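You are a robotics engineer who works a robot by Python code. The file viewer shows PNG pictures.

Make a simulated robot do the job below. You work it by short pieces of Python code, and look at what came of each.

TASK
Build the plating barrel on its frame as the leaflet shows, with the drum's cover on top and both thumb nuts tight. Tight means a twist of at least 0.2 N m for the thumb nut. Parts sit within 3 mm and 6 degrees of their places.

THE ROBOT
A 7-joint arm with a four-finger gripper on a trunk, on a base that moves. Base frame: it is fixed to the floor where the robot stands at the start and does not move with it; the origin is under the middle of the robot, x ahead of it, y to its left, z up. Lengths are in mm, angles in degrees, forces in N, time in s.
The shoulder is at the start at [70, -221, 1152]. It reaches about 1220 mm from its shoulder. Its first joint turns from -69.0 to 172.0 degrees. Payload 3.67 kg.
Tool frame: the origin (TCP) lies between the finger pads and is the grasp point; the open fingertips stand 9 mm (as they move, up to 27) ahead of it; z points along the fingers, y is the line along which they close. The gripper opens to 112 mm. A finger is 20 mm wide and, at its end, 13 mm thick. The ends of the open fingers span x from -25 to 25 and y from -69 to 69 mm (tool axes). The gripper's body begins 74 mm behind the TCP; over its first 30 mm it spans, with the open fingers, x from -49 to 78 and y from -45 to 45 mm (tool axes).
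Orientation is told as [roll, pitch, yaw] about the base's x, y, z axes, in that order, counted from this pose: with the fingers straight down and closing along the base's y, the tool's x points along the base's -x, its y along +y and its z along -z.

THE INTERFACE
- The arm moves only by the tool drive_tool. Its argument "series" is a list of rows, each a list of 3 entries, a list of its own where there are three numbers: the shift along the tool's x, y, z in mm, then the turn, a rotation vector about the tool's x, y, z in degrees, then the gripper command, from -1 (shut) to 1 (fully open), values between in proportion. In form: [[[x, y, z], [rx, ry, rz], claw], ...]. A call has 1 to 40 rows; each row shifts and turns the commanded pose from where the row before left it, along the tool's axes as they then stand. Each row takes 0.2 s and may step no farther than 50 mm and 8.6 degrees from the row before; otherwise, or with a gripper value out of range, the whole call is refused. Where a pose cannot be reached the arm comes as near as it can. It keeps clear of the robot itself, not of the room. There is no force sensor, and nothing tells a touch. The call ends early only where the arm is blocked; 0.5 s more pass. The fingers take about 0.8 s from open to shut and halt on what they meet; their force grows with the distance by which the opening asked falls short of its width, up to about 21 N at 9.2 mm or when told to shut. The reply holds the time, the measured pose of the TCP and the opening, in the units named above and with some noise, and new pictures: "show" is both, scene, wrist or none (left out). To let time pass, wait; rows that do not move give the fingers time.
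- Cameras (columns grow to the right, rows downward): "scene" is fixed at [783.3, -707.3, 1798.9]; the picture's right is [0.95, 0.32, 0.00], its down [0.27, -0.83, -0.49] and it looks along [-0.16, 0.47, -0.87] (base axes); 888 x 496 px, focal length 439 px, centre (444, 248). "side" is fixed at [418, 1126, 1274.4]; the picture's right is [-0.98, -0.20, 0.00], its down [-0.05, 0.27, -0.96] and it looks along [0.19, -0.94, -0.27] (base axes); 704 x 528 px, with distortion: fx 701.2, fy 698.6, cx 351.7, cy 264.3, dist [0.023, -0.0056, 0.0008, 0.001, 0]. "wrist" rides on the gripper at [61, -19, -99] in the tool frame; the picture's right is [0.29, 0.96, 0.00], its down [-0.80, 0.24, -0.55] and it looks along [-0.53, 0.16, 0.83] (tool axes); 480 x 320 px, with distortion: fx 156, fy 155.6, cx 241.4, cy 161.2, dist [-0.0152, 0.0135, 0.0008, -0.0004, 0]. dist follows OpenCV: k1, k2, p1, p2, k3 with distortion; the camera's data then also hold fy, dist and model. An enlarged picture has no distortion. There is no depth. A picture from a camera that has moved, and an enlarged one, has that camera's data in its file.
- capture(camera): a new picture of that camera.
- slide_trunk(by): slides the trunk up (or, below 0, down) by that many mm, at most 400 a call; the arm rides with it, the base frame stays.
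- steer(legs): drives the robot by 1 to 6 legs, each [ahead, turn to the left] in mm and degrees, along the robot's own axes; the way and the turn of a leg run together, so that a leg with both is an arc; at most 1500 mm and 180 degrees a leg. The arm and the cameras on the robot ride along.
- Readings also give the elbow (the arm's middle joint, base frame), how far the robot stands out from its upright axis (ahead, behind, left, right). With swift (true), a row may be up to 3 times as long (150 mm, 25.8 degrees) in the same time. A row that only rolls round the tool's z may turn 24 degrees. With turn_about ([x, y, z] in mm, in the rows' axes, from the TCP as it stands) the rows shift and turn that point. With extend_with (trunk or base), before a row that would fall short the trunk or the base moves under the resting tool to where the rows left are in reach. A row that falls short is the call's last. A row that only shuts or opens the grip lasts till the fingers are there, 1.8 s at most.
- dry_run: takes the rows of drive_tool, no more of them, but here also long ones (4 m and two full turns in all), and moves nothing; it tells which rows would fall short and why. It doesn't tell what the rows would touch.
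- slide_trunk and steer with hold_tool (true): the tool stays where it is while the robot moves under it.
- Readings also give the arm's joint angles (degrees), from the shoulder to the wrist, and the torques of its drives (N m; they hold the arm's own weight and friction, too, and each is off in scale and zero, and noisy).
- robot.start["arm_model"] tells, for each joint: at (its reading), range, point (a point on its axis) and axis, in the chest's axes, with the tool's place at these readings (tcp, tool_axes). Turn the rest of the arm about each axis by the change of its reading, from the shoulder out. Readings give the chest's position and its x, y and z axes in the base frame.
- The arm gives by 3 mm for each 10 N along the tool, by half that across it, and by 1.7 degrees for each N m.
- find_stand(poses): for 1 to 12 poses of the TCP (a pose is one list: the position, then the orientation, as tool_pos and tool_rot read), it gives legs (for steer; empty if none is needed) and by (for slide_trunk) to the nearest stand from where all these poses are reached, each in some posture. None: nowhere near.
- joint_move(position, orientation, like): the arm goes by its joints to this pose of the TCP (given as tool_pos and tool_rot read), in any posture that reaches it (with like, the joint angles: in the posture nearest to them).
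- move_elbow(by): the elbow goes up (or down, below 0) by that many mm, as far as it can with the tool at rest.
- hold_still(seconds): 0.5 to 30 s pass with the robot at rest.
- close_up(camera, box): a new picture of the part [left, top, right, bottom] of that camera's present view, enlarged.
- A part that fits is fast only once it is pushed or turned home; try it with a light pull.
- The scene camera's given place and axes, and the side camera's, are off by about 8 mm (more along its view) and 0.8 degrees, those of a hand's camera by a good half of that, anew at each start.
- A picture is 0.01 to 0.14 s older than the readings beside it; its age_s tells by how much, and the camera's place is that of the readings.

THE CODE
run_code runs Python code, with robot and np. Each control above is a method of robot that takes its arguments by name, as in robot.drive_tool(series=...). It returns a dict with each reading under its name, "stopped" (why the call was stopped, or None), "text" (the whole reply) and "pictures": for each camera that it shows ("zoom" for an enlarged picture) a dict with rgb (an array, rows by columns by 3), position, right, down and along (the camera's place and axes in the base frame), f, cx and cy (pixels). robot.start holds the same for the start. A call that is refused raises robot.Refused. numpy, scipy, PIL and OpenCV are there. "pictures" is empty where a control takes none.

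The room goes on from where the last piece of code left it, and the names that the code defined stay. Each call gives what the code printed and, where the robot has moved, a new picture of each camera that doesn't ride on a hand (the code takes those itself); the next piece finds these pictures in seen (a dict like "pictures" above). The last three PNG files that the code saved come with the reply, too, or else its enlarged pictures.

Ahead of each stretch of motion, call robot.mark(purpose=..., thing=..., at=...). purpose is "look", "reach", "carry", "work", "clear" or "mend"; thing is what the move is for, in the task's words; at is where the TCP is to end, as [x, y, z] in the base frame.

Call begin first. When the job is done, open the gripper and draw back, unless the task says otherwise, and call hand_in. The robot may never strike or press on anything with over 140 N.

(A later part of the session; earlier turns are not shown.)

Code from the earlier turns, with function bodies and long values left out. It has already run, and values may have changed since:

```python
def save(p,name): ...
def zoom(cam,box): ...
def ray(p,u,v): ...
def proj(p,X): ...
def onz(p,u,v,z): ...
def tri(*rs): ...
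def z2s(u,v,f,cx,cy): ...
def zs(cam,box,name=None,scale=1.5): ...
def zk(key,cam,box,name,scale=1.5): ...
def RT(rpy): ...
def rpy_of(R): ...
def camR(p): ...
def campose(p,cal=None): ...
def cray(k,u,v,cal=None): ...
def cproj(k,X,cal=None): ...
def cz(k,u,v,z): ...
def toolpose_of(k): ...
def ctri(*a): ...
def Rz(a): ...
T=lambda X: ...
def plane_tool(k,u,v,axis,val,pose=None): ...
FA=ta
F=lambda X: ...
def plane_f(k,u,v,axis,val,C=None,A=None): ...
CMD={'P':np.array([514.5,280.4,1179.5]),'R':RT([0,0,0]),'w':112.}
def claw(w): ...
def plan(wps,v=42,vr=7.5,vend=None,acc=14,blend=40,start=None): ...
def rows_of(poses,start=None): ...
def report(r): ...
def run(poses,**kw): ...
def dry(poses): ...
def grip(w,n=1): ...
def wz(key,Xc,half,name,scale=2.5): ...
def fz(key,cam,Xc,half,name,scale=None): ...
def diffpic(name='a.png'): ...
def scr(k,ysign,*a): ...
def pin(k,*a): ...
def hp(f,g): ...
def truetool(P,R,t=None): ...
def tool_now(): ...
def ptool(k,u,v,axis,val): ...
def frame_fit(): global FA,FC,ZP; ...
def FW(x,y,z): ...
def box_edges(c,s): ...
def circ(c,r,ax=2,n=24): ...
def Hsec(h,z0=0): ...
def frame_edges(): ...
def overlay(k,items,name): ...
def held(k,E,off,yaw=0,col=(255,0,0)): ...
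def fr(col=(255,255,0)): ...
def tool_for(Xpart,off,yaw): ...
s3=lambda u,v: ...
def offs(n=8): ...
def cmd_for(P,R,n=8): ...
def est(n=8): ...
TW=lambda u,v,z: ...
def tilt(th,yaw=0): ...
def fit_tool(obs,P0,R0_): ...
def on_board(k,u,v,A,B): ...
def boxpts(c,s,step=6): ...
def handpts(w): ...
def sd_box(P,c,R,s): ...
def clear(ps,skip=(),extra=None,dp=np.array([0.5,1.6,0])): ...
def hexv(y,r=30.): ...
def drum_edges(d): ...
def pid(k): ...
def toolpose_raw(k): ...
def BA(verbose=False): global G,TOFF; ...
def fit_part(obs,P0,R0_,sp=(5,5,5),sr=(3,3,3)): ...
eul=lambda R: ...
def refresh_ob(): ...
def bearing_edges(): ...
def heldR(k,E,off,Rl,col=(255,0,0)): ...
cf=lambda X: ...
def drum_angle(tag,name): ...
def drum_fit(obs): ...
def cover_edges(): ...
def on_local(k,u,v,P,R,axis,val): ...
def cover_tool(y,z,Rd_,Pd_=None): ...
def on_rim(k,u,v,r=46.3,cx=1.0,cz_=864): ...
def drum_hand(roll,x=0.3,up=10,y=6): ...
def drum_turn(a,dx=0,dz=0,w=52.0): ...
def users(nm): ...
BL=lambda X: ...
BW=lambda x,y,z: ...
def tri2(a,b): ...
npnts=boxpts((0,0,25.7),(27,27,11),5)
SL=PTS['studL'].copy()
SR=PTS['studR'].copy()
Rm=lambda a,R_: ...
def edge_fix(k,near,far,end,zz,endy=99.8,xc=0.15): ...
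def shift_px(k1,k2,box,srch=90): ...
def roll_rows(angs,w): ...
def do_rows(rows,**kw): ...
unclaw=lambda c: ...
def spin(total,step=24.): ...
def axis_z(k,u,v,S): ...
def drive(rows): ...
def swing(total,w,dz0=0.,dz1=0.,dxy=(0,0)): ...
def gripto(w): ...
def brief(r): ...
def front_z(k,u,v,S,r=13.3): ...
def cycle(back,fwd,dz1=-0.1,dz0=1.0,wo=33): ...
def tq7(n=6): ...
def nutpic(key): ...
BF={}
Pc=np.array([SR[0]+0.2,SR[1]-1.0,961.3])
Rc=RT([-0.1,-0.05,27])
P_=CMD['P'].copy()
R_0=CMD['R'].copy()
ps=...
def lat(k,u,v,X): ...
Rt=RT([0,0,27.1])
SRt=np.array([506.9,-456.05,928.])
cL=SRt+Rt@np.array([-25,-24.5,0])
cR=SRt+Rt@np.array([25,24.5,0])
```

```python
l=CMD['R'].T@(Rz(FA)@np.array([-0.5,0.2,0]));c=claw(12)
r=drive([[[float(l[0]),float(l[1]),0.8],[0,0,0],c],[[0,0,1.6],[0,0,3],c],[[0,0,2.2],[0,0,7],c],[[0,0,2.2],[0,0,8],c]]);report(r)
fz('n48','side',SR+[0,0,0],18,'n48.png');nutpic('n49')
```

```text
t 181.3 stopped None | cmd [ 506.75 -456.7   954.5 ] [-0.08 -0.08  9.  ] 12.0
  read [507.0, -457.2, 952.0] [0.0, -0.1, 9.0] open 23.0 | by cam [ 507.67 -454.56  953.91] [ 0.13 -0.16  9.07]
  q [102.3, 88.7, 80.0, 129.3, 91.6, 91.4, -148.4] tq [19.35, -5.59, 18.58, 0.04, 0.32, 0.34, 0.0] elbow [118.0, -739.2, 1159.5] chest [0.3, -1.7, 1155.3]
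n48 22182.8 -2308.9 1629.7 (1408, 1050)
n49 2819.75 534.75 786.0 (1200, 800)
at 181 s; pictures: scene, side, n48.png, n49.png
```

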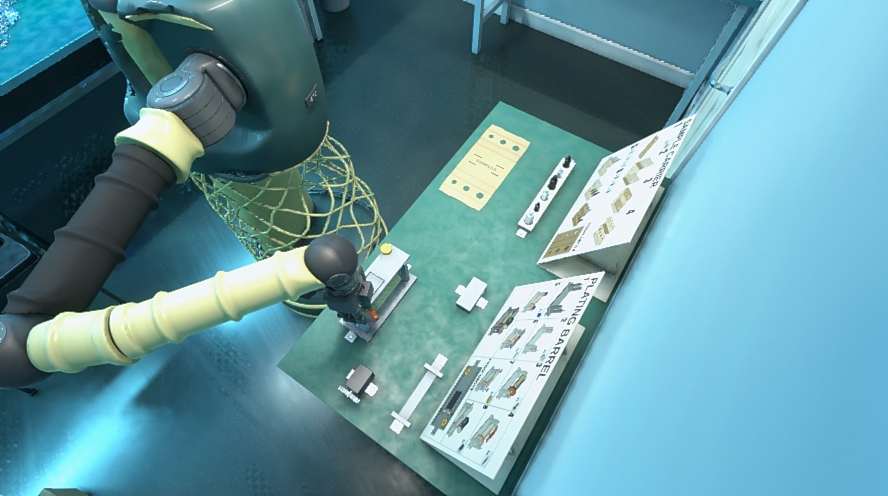

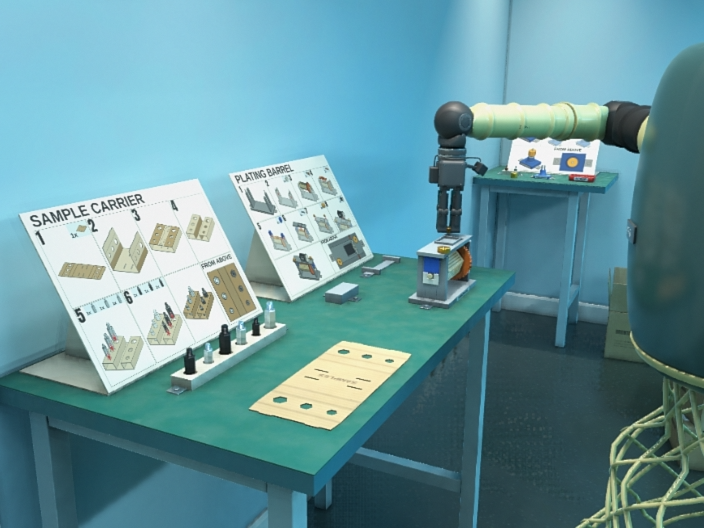

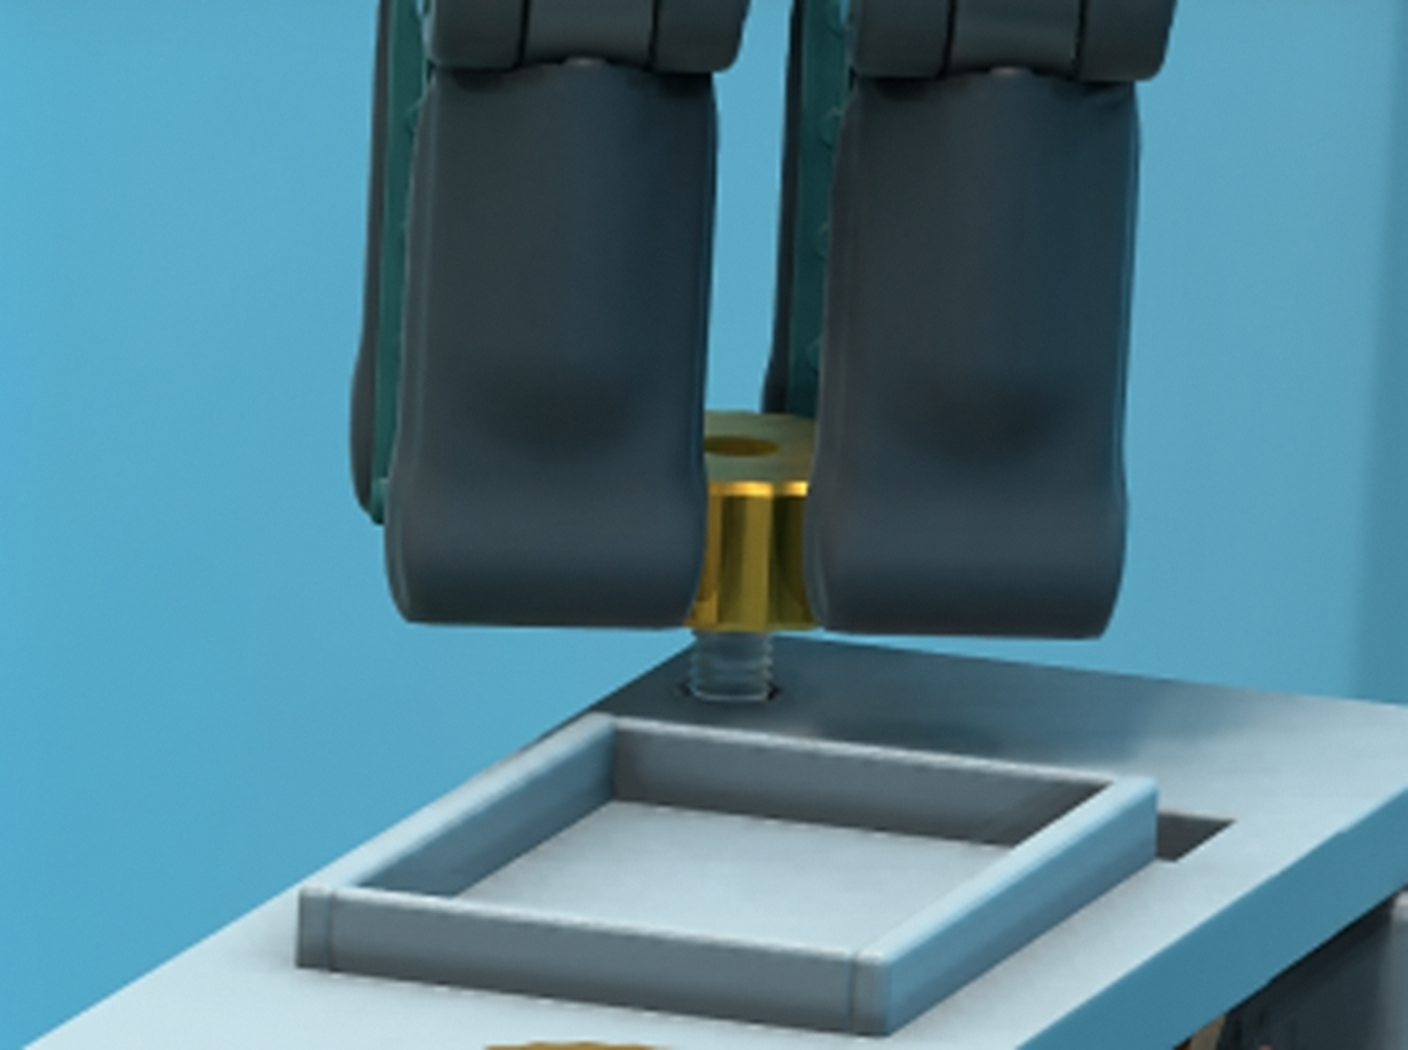

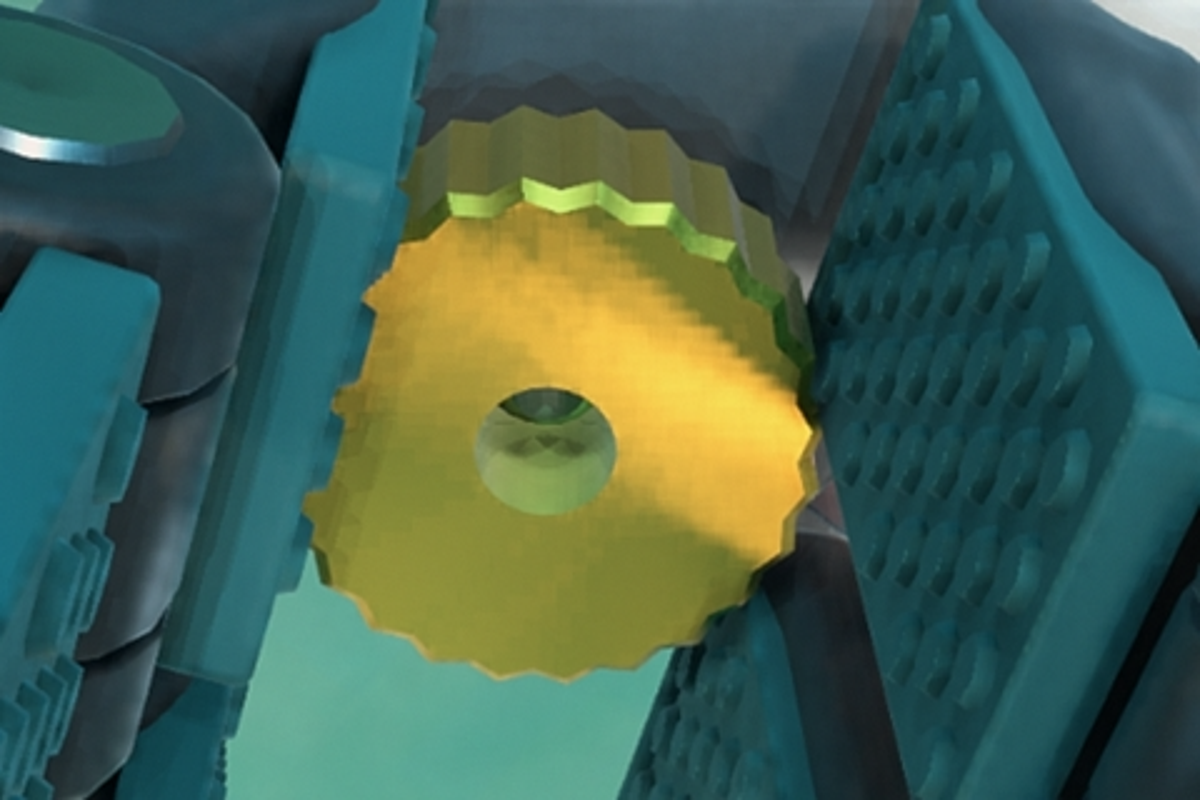

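```python
print('nut top',axis_z('n48',738,446,SRt),'bottom',front_z('n48',750,632,SRt,13))
P,R=SRt,RT([0,0,9.0])
for u,v in [(550,625),(950,634)]:
    o,d=cray('n48',u,v);ol=R.T@(o-P);dl=R.T@d;t_=(18.0+1.4-ol[1])/dl[1];print('tip',(o+d*t_)[2])
print('rim top',plane_f('n48',613,716,1,-44),plane_f('n48',1135,778,1,-44),plane_f('n48',302,888,1,15.5),plane_f('n48',298,966,1,15.5))
```

```text
nut top (np.float64(934.4053354178282), np.float64(-0.11298308958160419)) bottom 923.544524749816
tip 925.1918567353171
tip 925.1114078824767
rim top [ 19.14 -44.   921.99] [-19.52 -44.   921.86] [ 21.14  15.5  921.67] [ 21.18  15.5  916.12]
at 181 s; pictures: none, as the robot has not moved
```

```python
robot.mark(purpose='work',thing='thumb nut',at=[SR[0],SR[1],949.5])
rows=[[[0,0,1.6],[0,0,6],c],[[0,0,1.6],[0,0,8.3],c]]+swing(301,12,dz0=1.1)
r=drive(rows);report(r)
fz('n50','side',SR+[0,0,0],18,'n50.png');nutpic('n51')
```

```text
t 185.1 stopped None | cmd [ 506.75 -456.71  950.2 ] [-0.11  0.   53.7 ] 12.0
  read [506.6, -456.6, 949.8] [0.0, 0.1, 54.0] open 23.0 | by cam [ 506.36 -455.83  949.93] [ 0.19  0.04 54.01]
  q [111.6, 88.5, 70.6, 129.1, 91.8, 91.4, 166.6] tq [20.53, -11.21, 19.11, -3.43, -1.38, 0.19, 0.01] elbow [117.6, -740.8, 1157.4] chest [0.3, -0.5, 1150.9]
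n50 22182.8 -2308.9 1629.7 (1408, 1050)
n51 2819.75 534.75 786.0 (1200, 800)
at 185 s; pictures: scene, side, n50.png, n51.png
```

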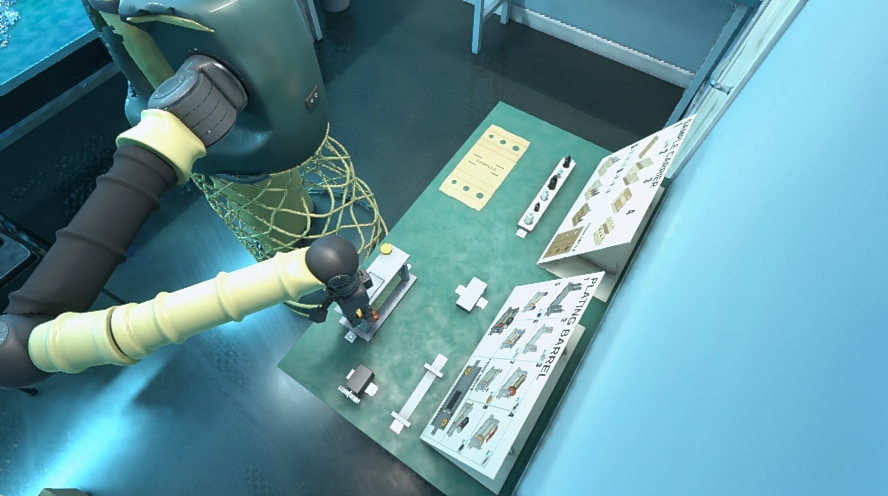

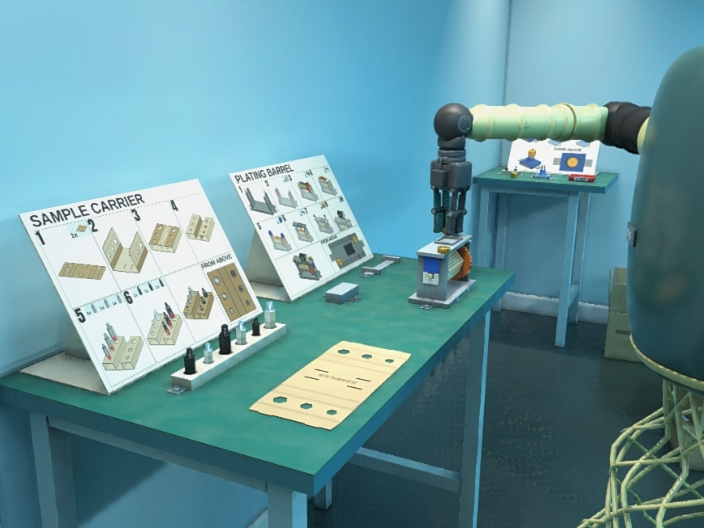

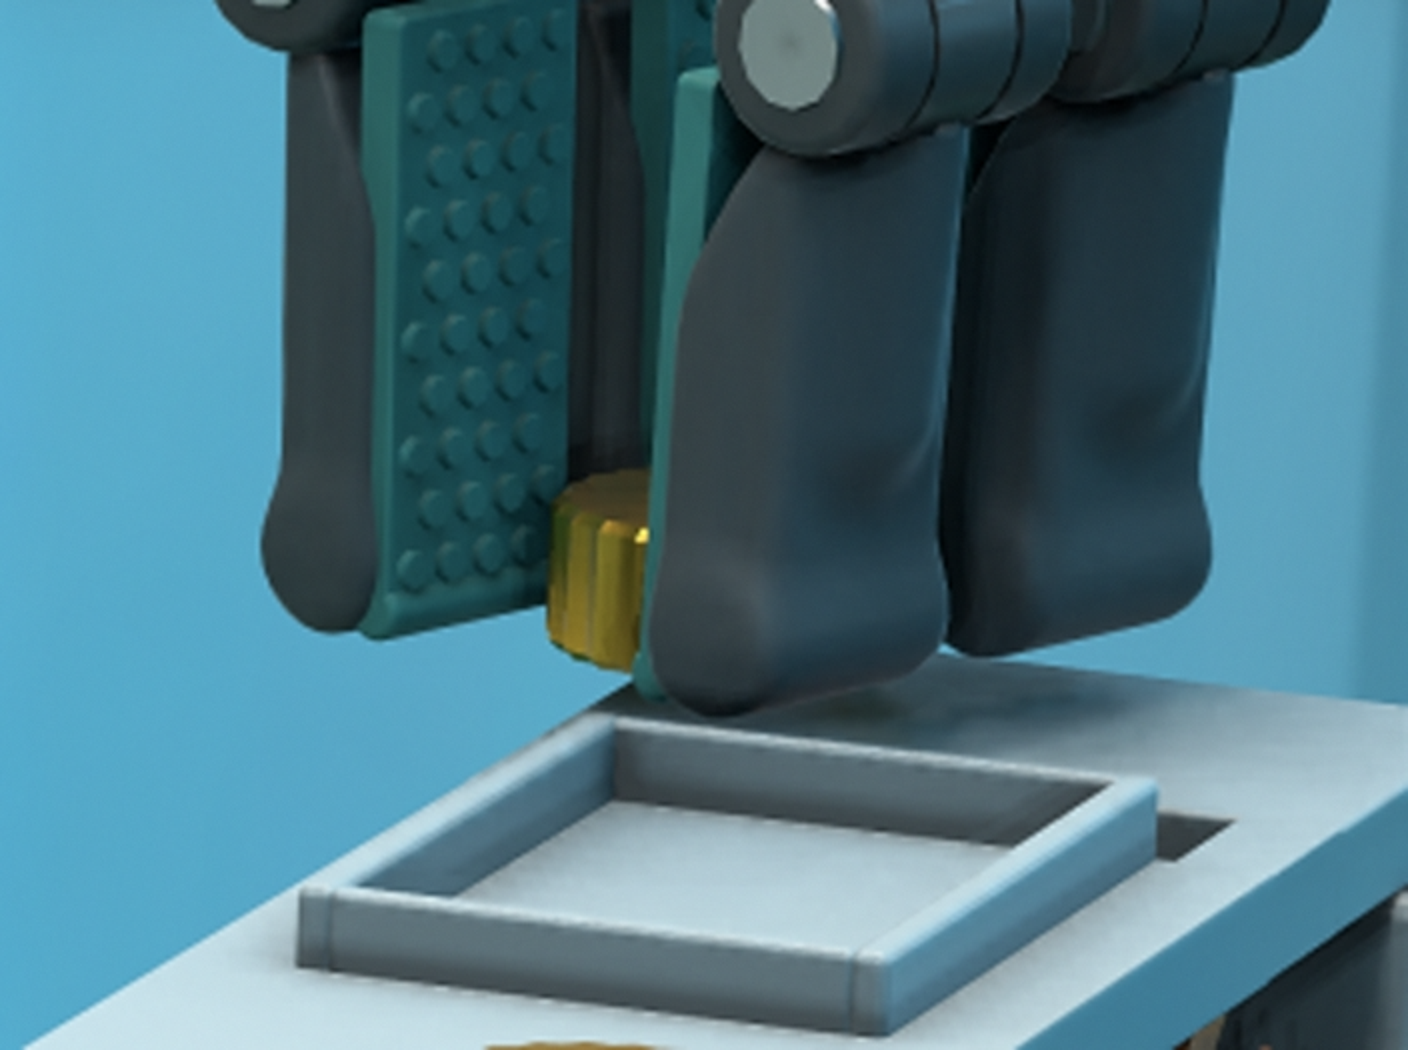

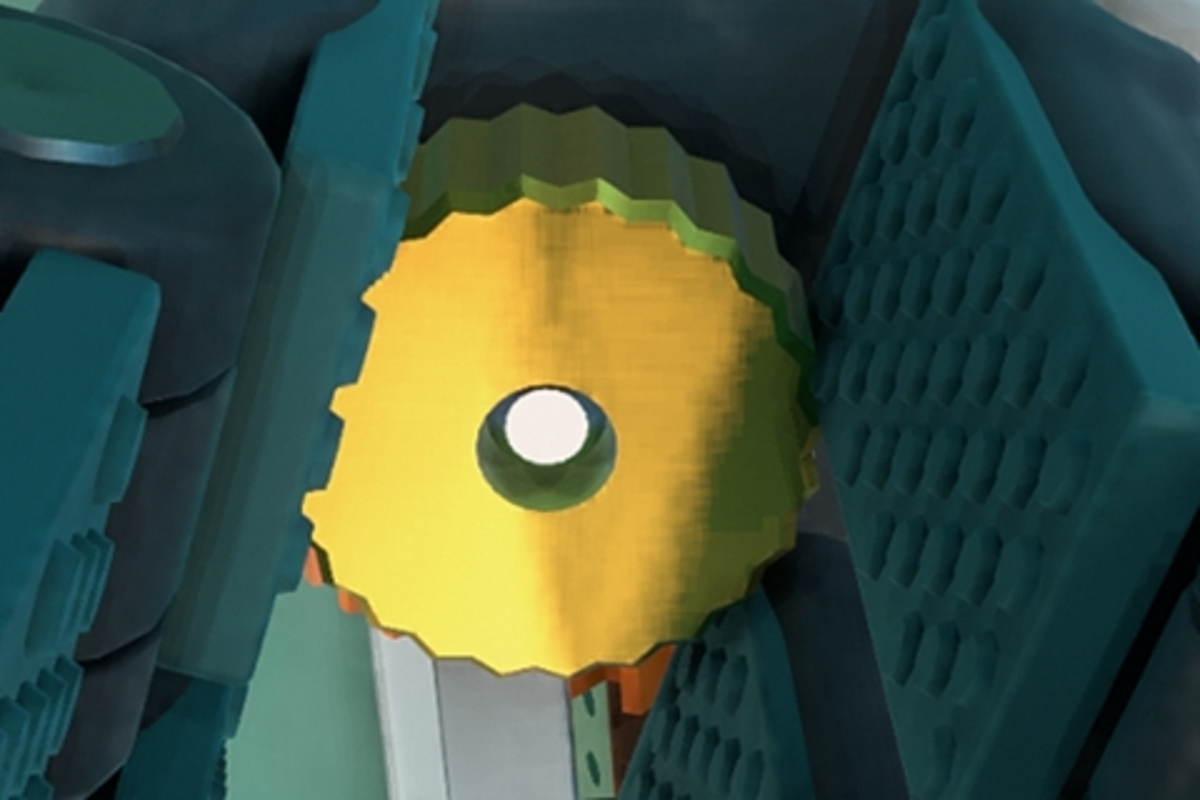

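```python
def cycleR(back,fwd,zg=951.3,dz0=1.0):
    gripto(32);r=drive(swing(-back,32,dz0=CMD['P'][2]-952.1,dz1=952.1-zg));gripto(12)
    r=drive(swing(fwd,12,dz0=dz0));brief(r);return r
r=cycleR(333,333);report(r);nutpic('n52');fz('n53','side',SR+[0,0,0],18,'n53.png')
```

```text
t 193.6 pos [507.1, -456.3, 947.7] rot [0.1, -0.2, 53.9] open 23.6 q7 166.6 tq [19.97, -20.27, 19.34, -2.01, -0.39, 0.01, 0.08] cmd [ 506.75 -456.71  950.3 ] [-0.11  0.   53.7 ]
t 193.6 stopped None | cmd [ 506.75 -456.71  950.3 ] [-0.11  0.   53.7 ] 12.0
  read [507.1, -456.3, 947.7] [0.1, -0.2, 53.9] open 23.6 | by cam [ 506.33 -454.69  949.57] [ 0.1  -0.13 53.76]
  q [126.0, 88.4, 56.0, 129.2, 92.0, 90.8, 166.6] tq [19.97, -20.27, 19.34, -2.01, -0.39, 0.01, 0.08] elbow [119.3, -739.8, 1161.5] chest [0.3, -0.7, 1150.9]
n52 2819.75 534.75 786.0 (1200, 800)
n53 22182.8 -2308.9 1629.7 (1408, 1050)
at 194 s; pictures: scene, side, n52.png, n53.png
```

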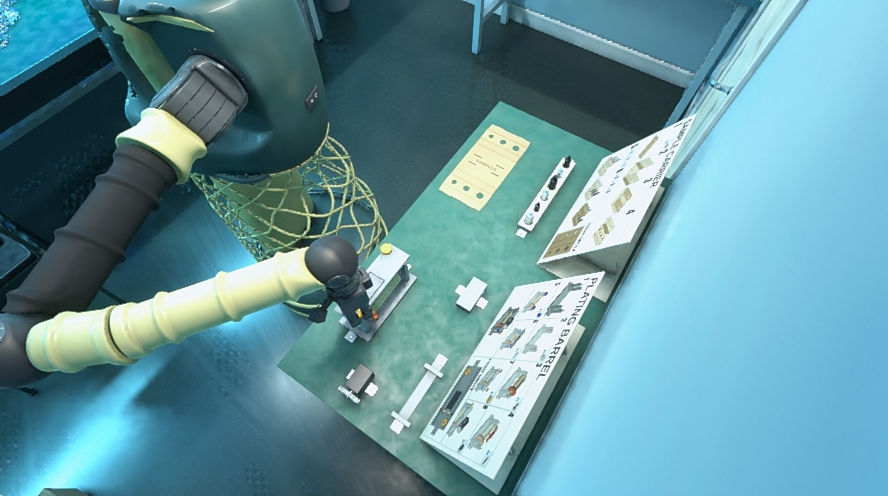

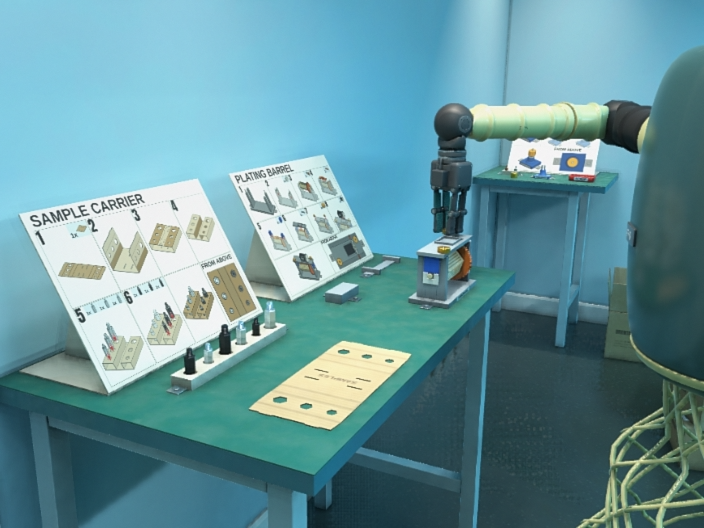

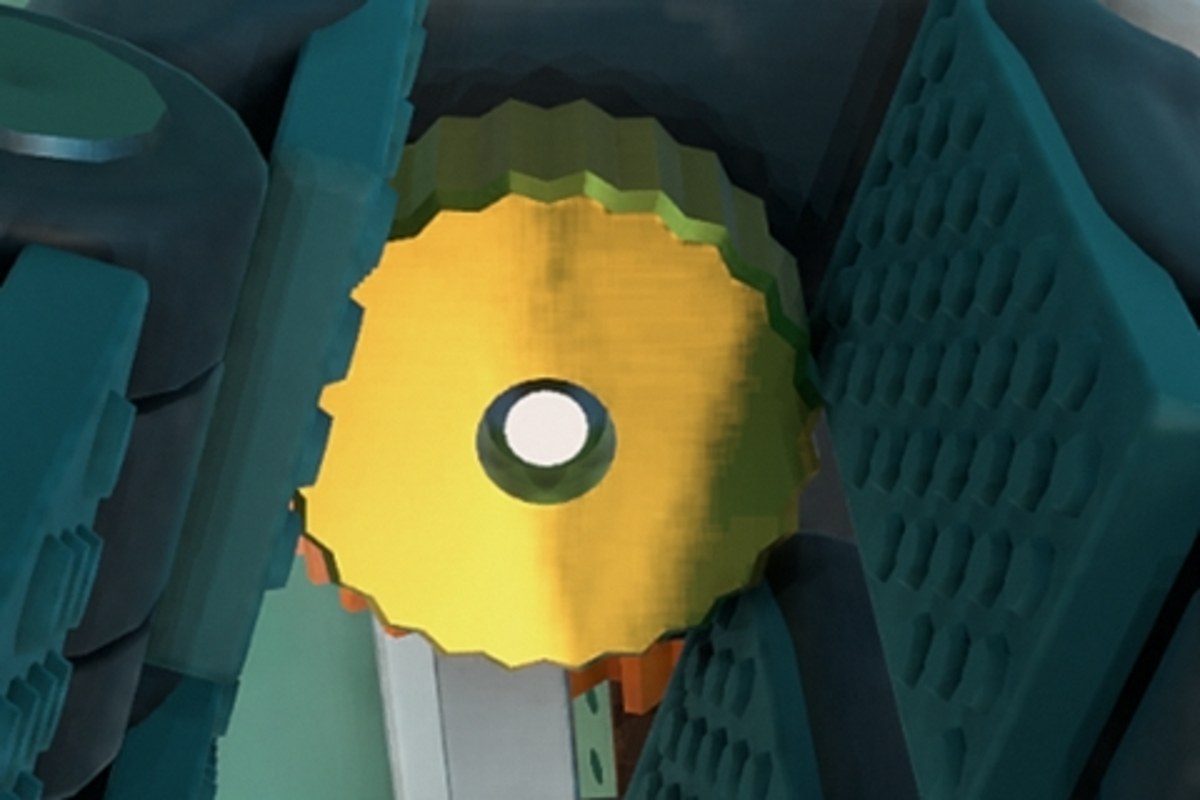

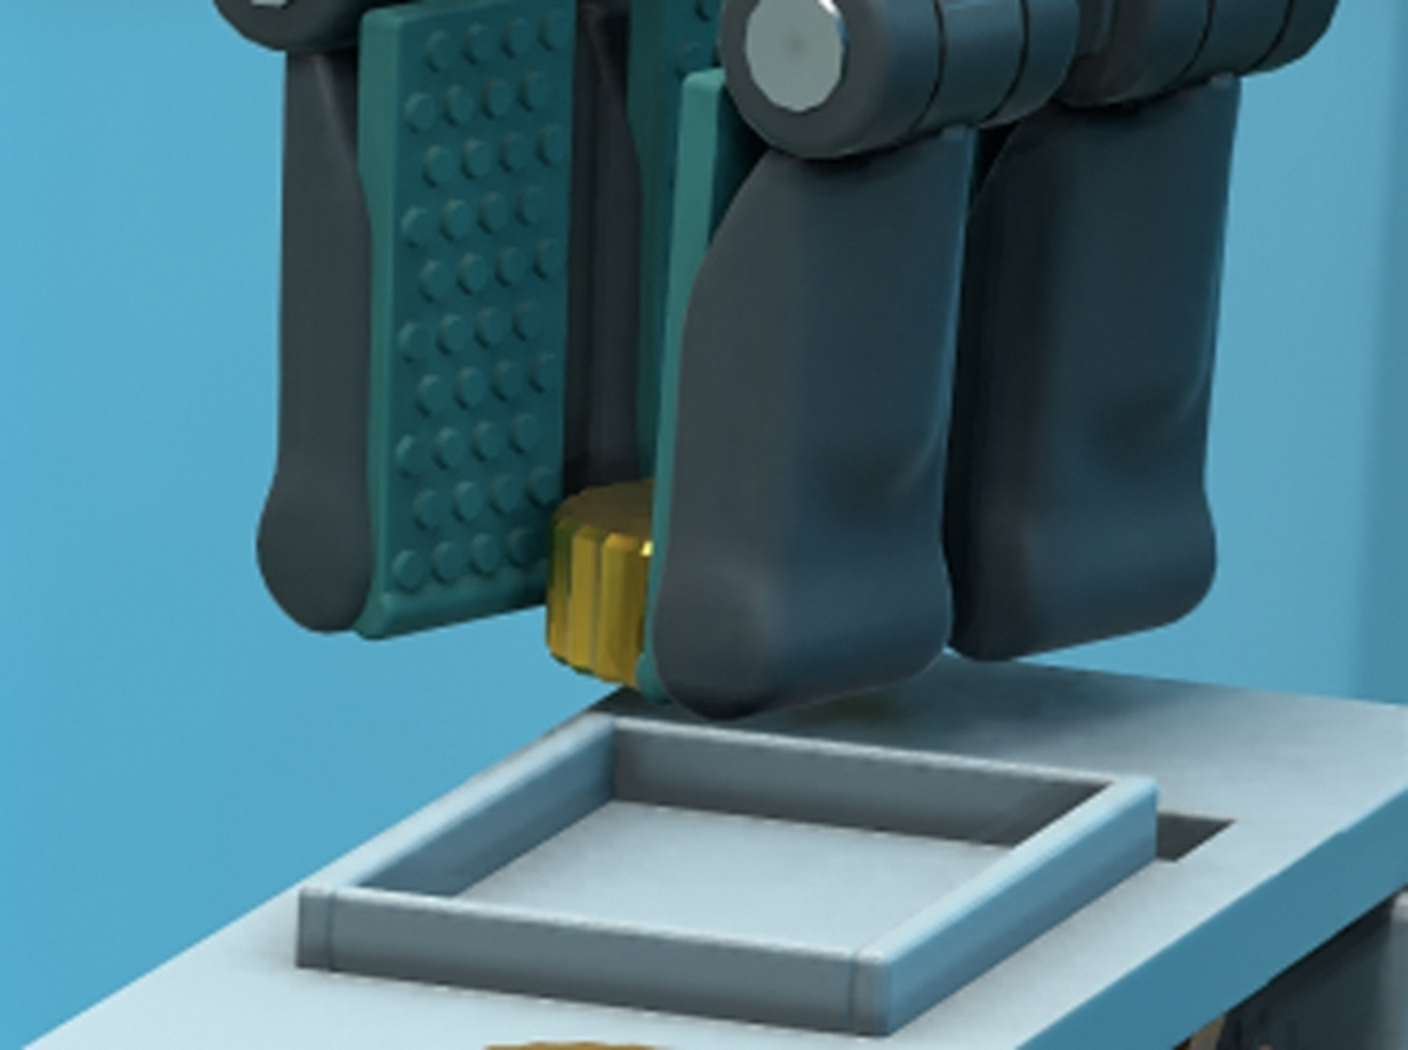

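```python
r=cycleR(333,333);print(r['joint angles']);report(r);nutpic('n54')
r=cycleR(333,333);print(r['joint angles']);report(r);nutpic('n55');fz('n56','side',SR+[0,0,0],18,'n56.png')
```

```text
t 202.1 pos [506.9, -455.8, 948.5] rot [0.1, -0.1, 54.0] open 23.3 q7 166.5 tq [18.95, -23.94, 17.96, -2.26, -0.36, -0.19, -0.06] cmd [ 506.75 -456.71  950.3 ] [-0.11  0.   53.7 ]
[134.7, 88.1, 47.1, 129.1, 92.2, 90.6, 166.5]
t 202.1 stopped None | cmd [ 506.75 -456.71  950.3 ] [-0.11  0.   53.7 ] 12.0
  read [506.9, -455.8, 948.5] [0.1, -0.1, 54.0] open 23.3 | by cam [ 505.99 -455.81  949.97] [ 0.2   0.   53.92]
  q [134.7, 88.1, 47.1, 129.1, 92.2, 90.6, 166.5] tq [18.95, -23.94, 17.96, -2.26, -0.36, -0.19, -0.06] elbow [119.0, -739.3, 1165.0] chest [0.2, -0.6, 1150.9]
n54 2819.75 534.75 786.0 (1200, 800)
t 210.8 pos [507.4, -456.7, 948.8] rot [0.1, -0.1, 53.8] open 23.2 q7 166.7 tq [18.72, -25.41, 18.0, -2.04, -0.26, -0.28, 0.07] cmd [ 506.75 -456.71  950.3 ] [-0.11  0.   53.7 ]
[140.2, 87.9, 41.5, 129.1, 92.3, 90.3, 166.7]
t 210.8 stopped None | cmd [ 506.75 -456.71  950.3 ] [-0.11  0.   53.7 ] 12.0
  read [507.4, -456.7, 948.8] [0.1, -0.1, 53.8] open 23.2 | by cam [ 506.17 -456.12  950.04] [ 0.13  0.01 53.83]
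  q [140.2, 87.9, 41.5, 129.1, 92.3, 90.3, 166.7] tq [18.72, -25.41, 18.0, -2.04, -0.26, -0.28, 0.07] elbow [117.1, -740.4, 1166.4] chest [0.2, -0.6, 1150.9]
n55 2819.75 534.75 786.0 (1200, 800)
n56 22182.8 -2308.9 1629.7 (1408, 1050)
at 211 s; pictures: scene, side, n54.png, n55.png, n56.png
```

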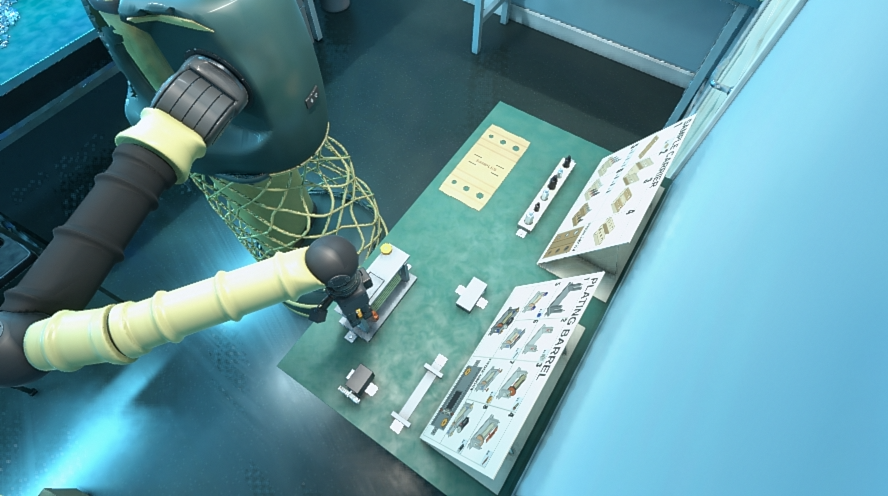

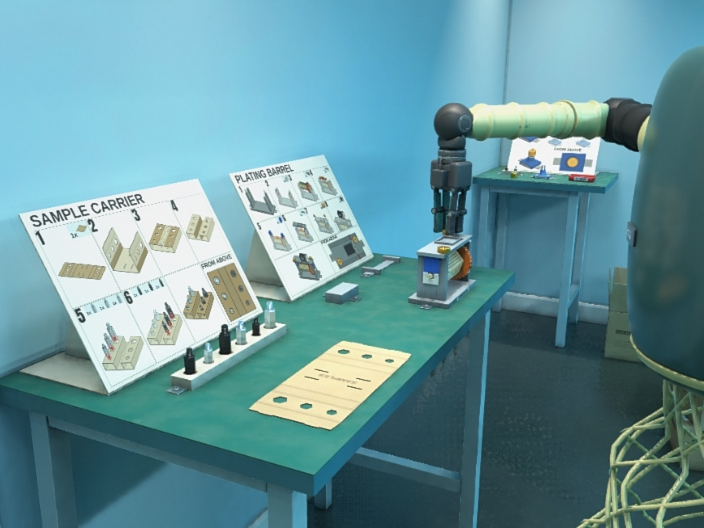

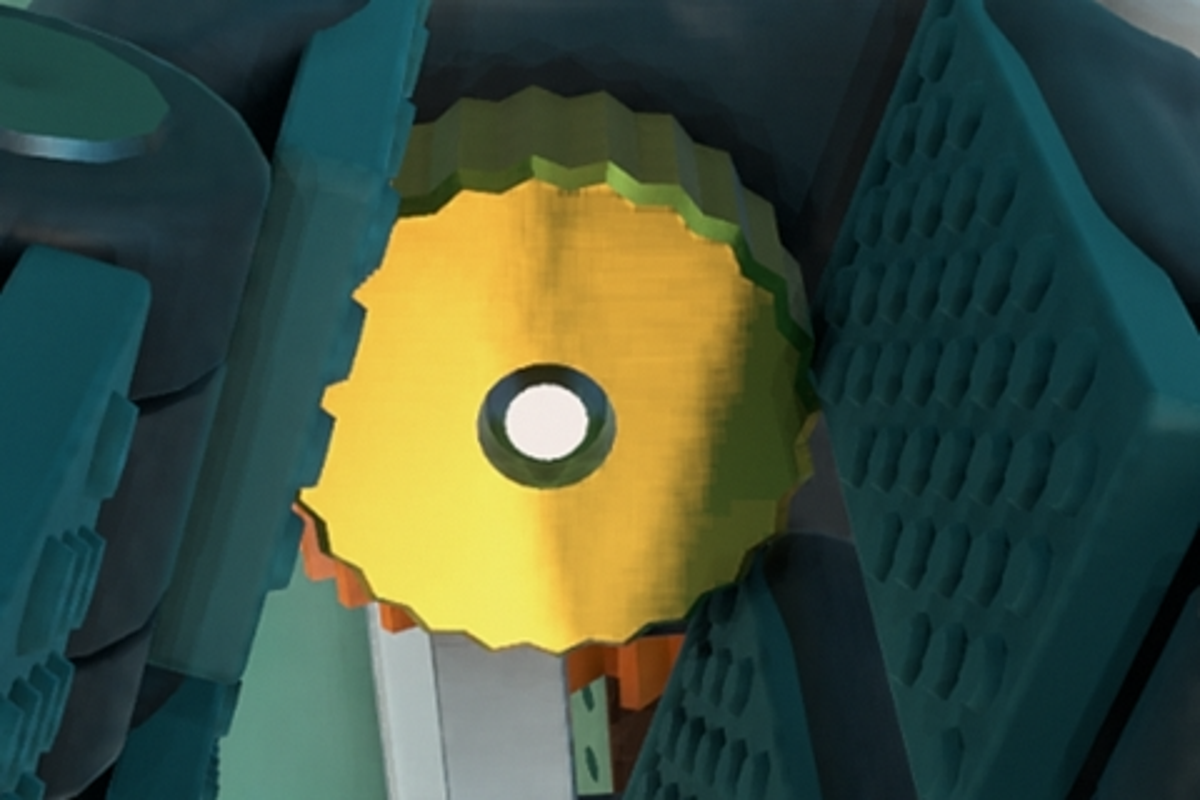

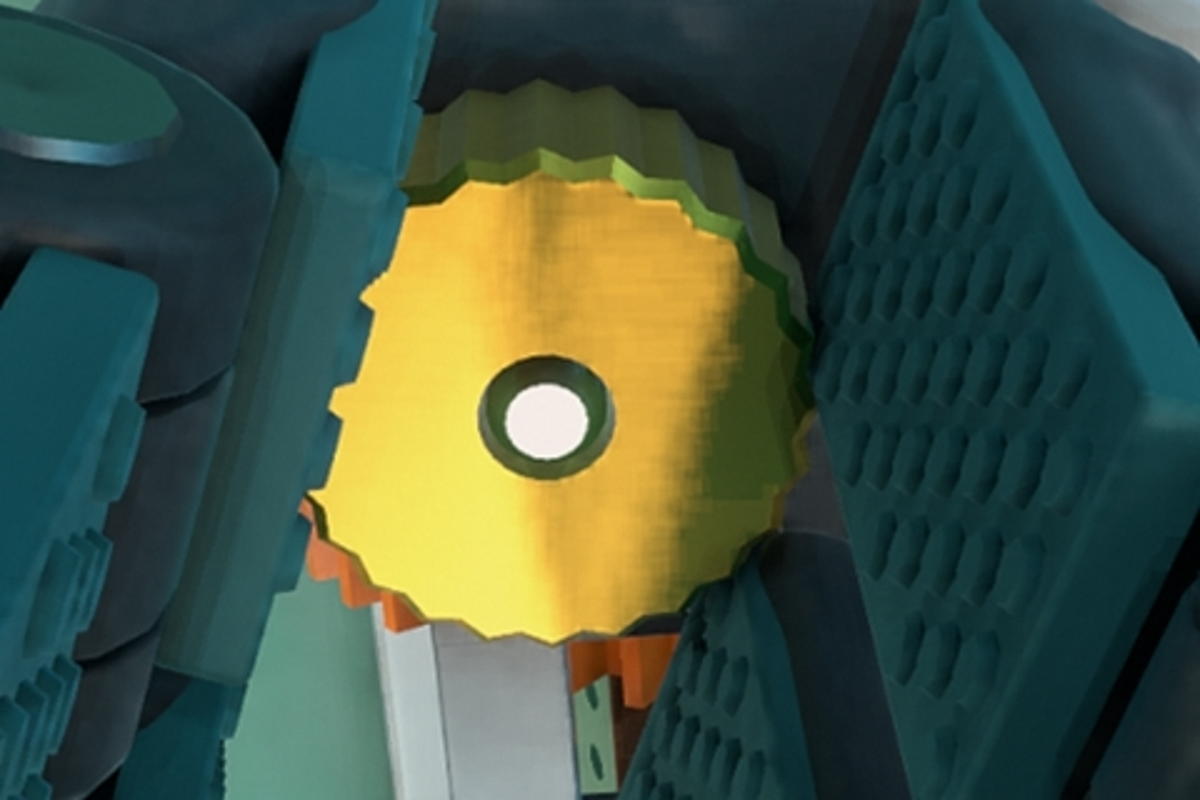

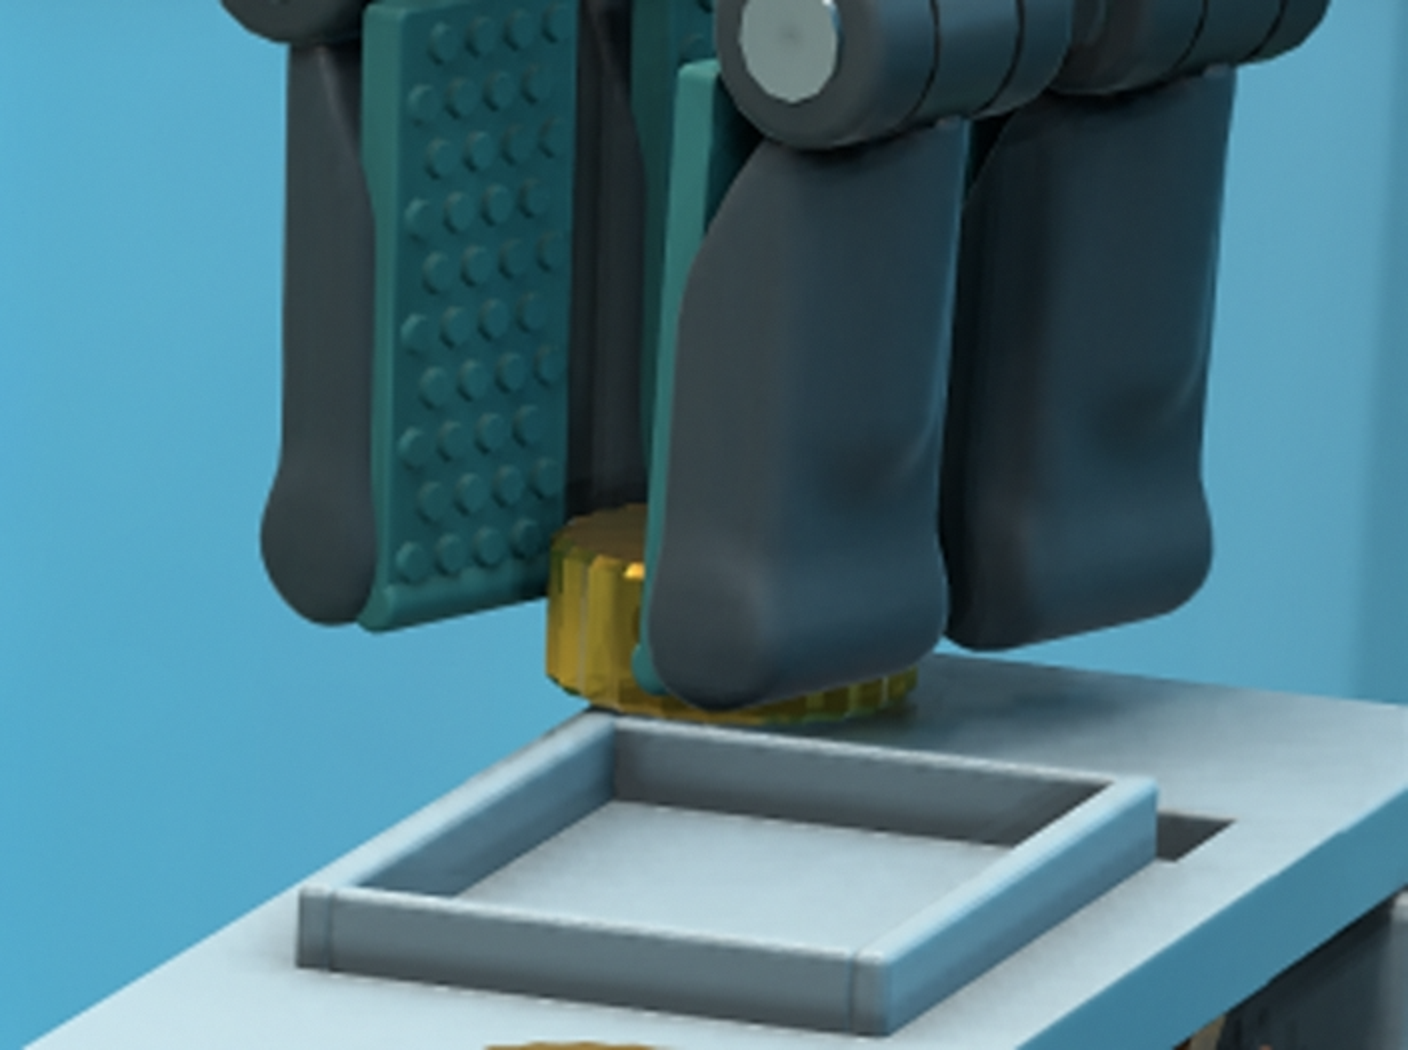

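```python
print('nut bottom',front_z('n56',760,723,SRt,13.3),'left nut',front_z('n43',722,574,SL,13.3),front_z('n27',735,738,SL,13.3))
def lag(r): return ((r['tool_rot'][2]-rpy_of(CMD['R'])[2]+180)%360-180)
gripto(32);r=drive(swing(-333,32,dz0=CMD['P'][2]-952.1,dz1=1.4));r=gripto(12);brief(r)
r=drive(swing(180,12,dz0=0.7));brief(r);print('lag',lag(r))
report(r);nutpic('n57');fz('n58','side',SR+[0,0,0],18,'n58.png')
```

```text
nut bottom 916.9226289514902 left nut 916.227217231643 917.4166614376063
t 215.7 pos [507.5, -456.1, 949.2] rot [0.2, -0.2, 26.9] open 24.9 q7 -166.6 tq [17.19, -25.57, 17.97, -0.82, 0.1, 0.4, 0.09] cmd [ 506.75 -456.71  950.7 ] [-0.1  -0.05 26.7 ]
t 217.8 pos [505.6, -456.5, 948.6] rot [0.0, 0.0, -153.3] open 24.9 q7 13.8 tq [18.66, -27.52, 18.38, -2.37, -0.38, -0.3, -0.12] cmd [ 506.75 -456.71  950.  ] [   0.1     0.05 -153.3 ]
lag -3.4029588391604193e-07
t 217.8 stopped None | cmd [ 506.75 -456.71  950.  ] [   0.1     0.05 -153.3 ] 12.0
  read [505.6, -456.5, 948.6] [0.0, 0.0, -153.3] open 24.9 | by cam [ 506.61 -456.05  950.54] [   0.06   -0.02 -153.23]
  q [142.7, 87.8, 38.9, 129.2, 92.4, 90.2, 13.8] tq [18.66, -27.52, 18.38, -2.37, -0.38, -0.3, -0.12] elbow [119.5, -737.9, 1168.9] chest [0.1, -0.7, 1150.9]
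n57 2819.75 534.75 786.0 (1200, 800)
n58 22182.8 -2308.9 1629.7 (1408, 1050)
at 218 s; pictures: scene, side, n57.png, n58.png
```

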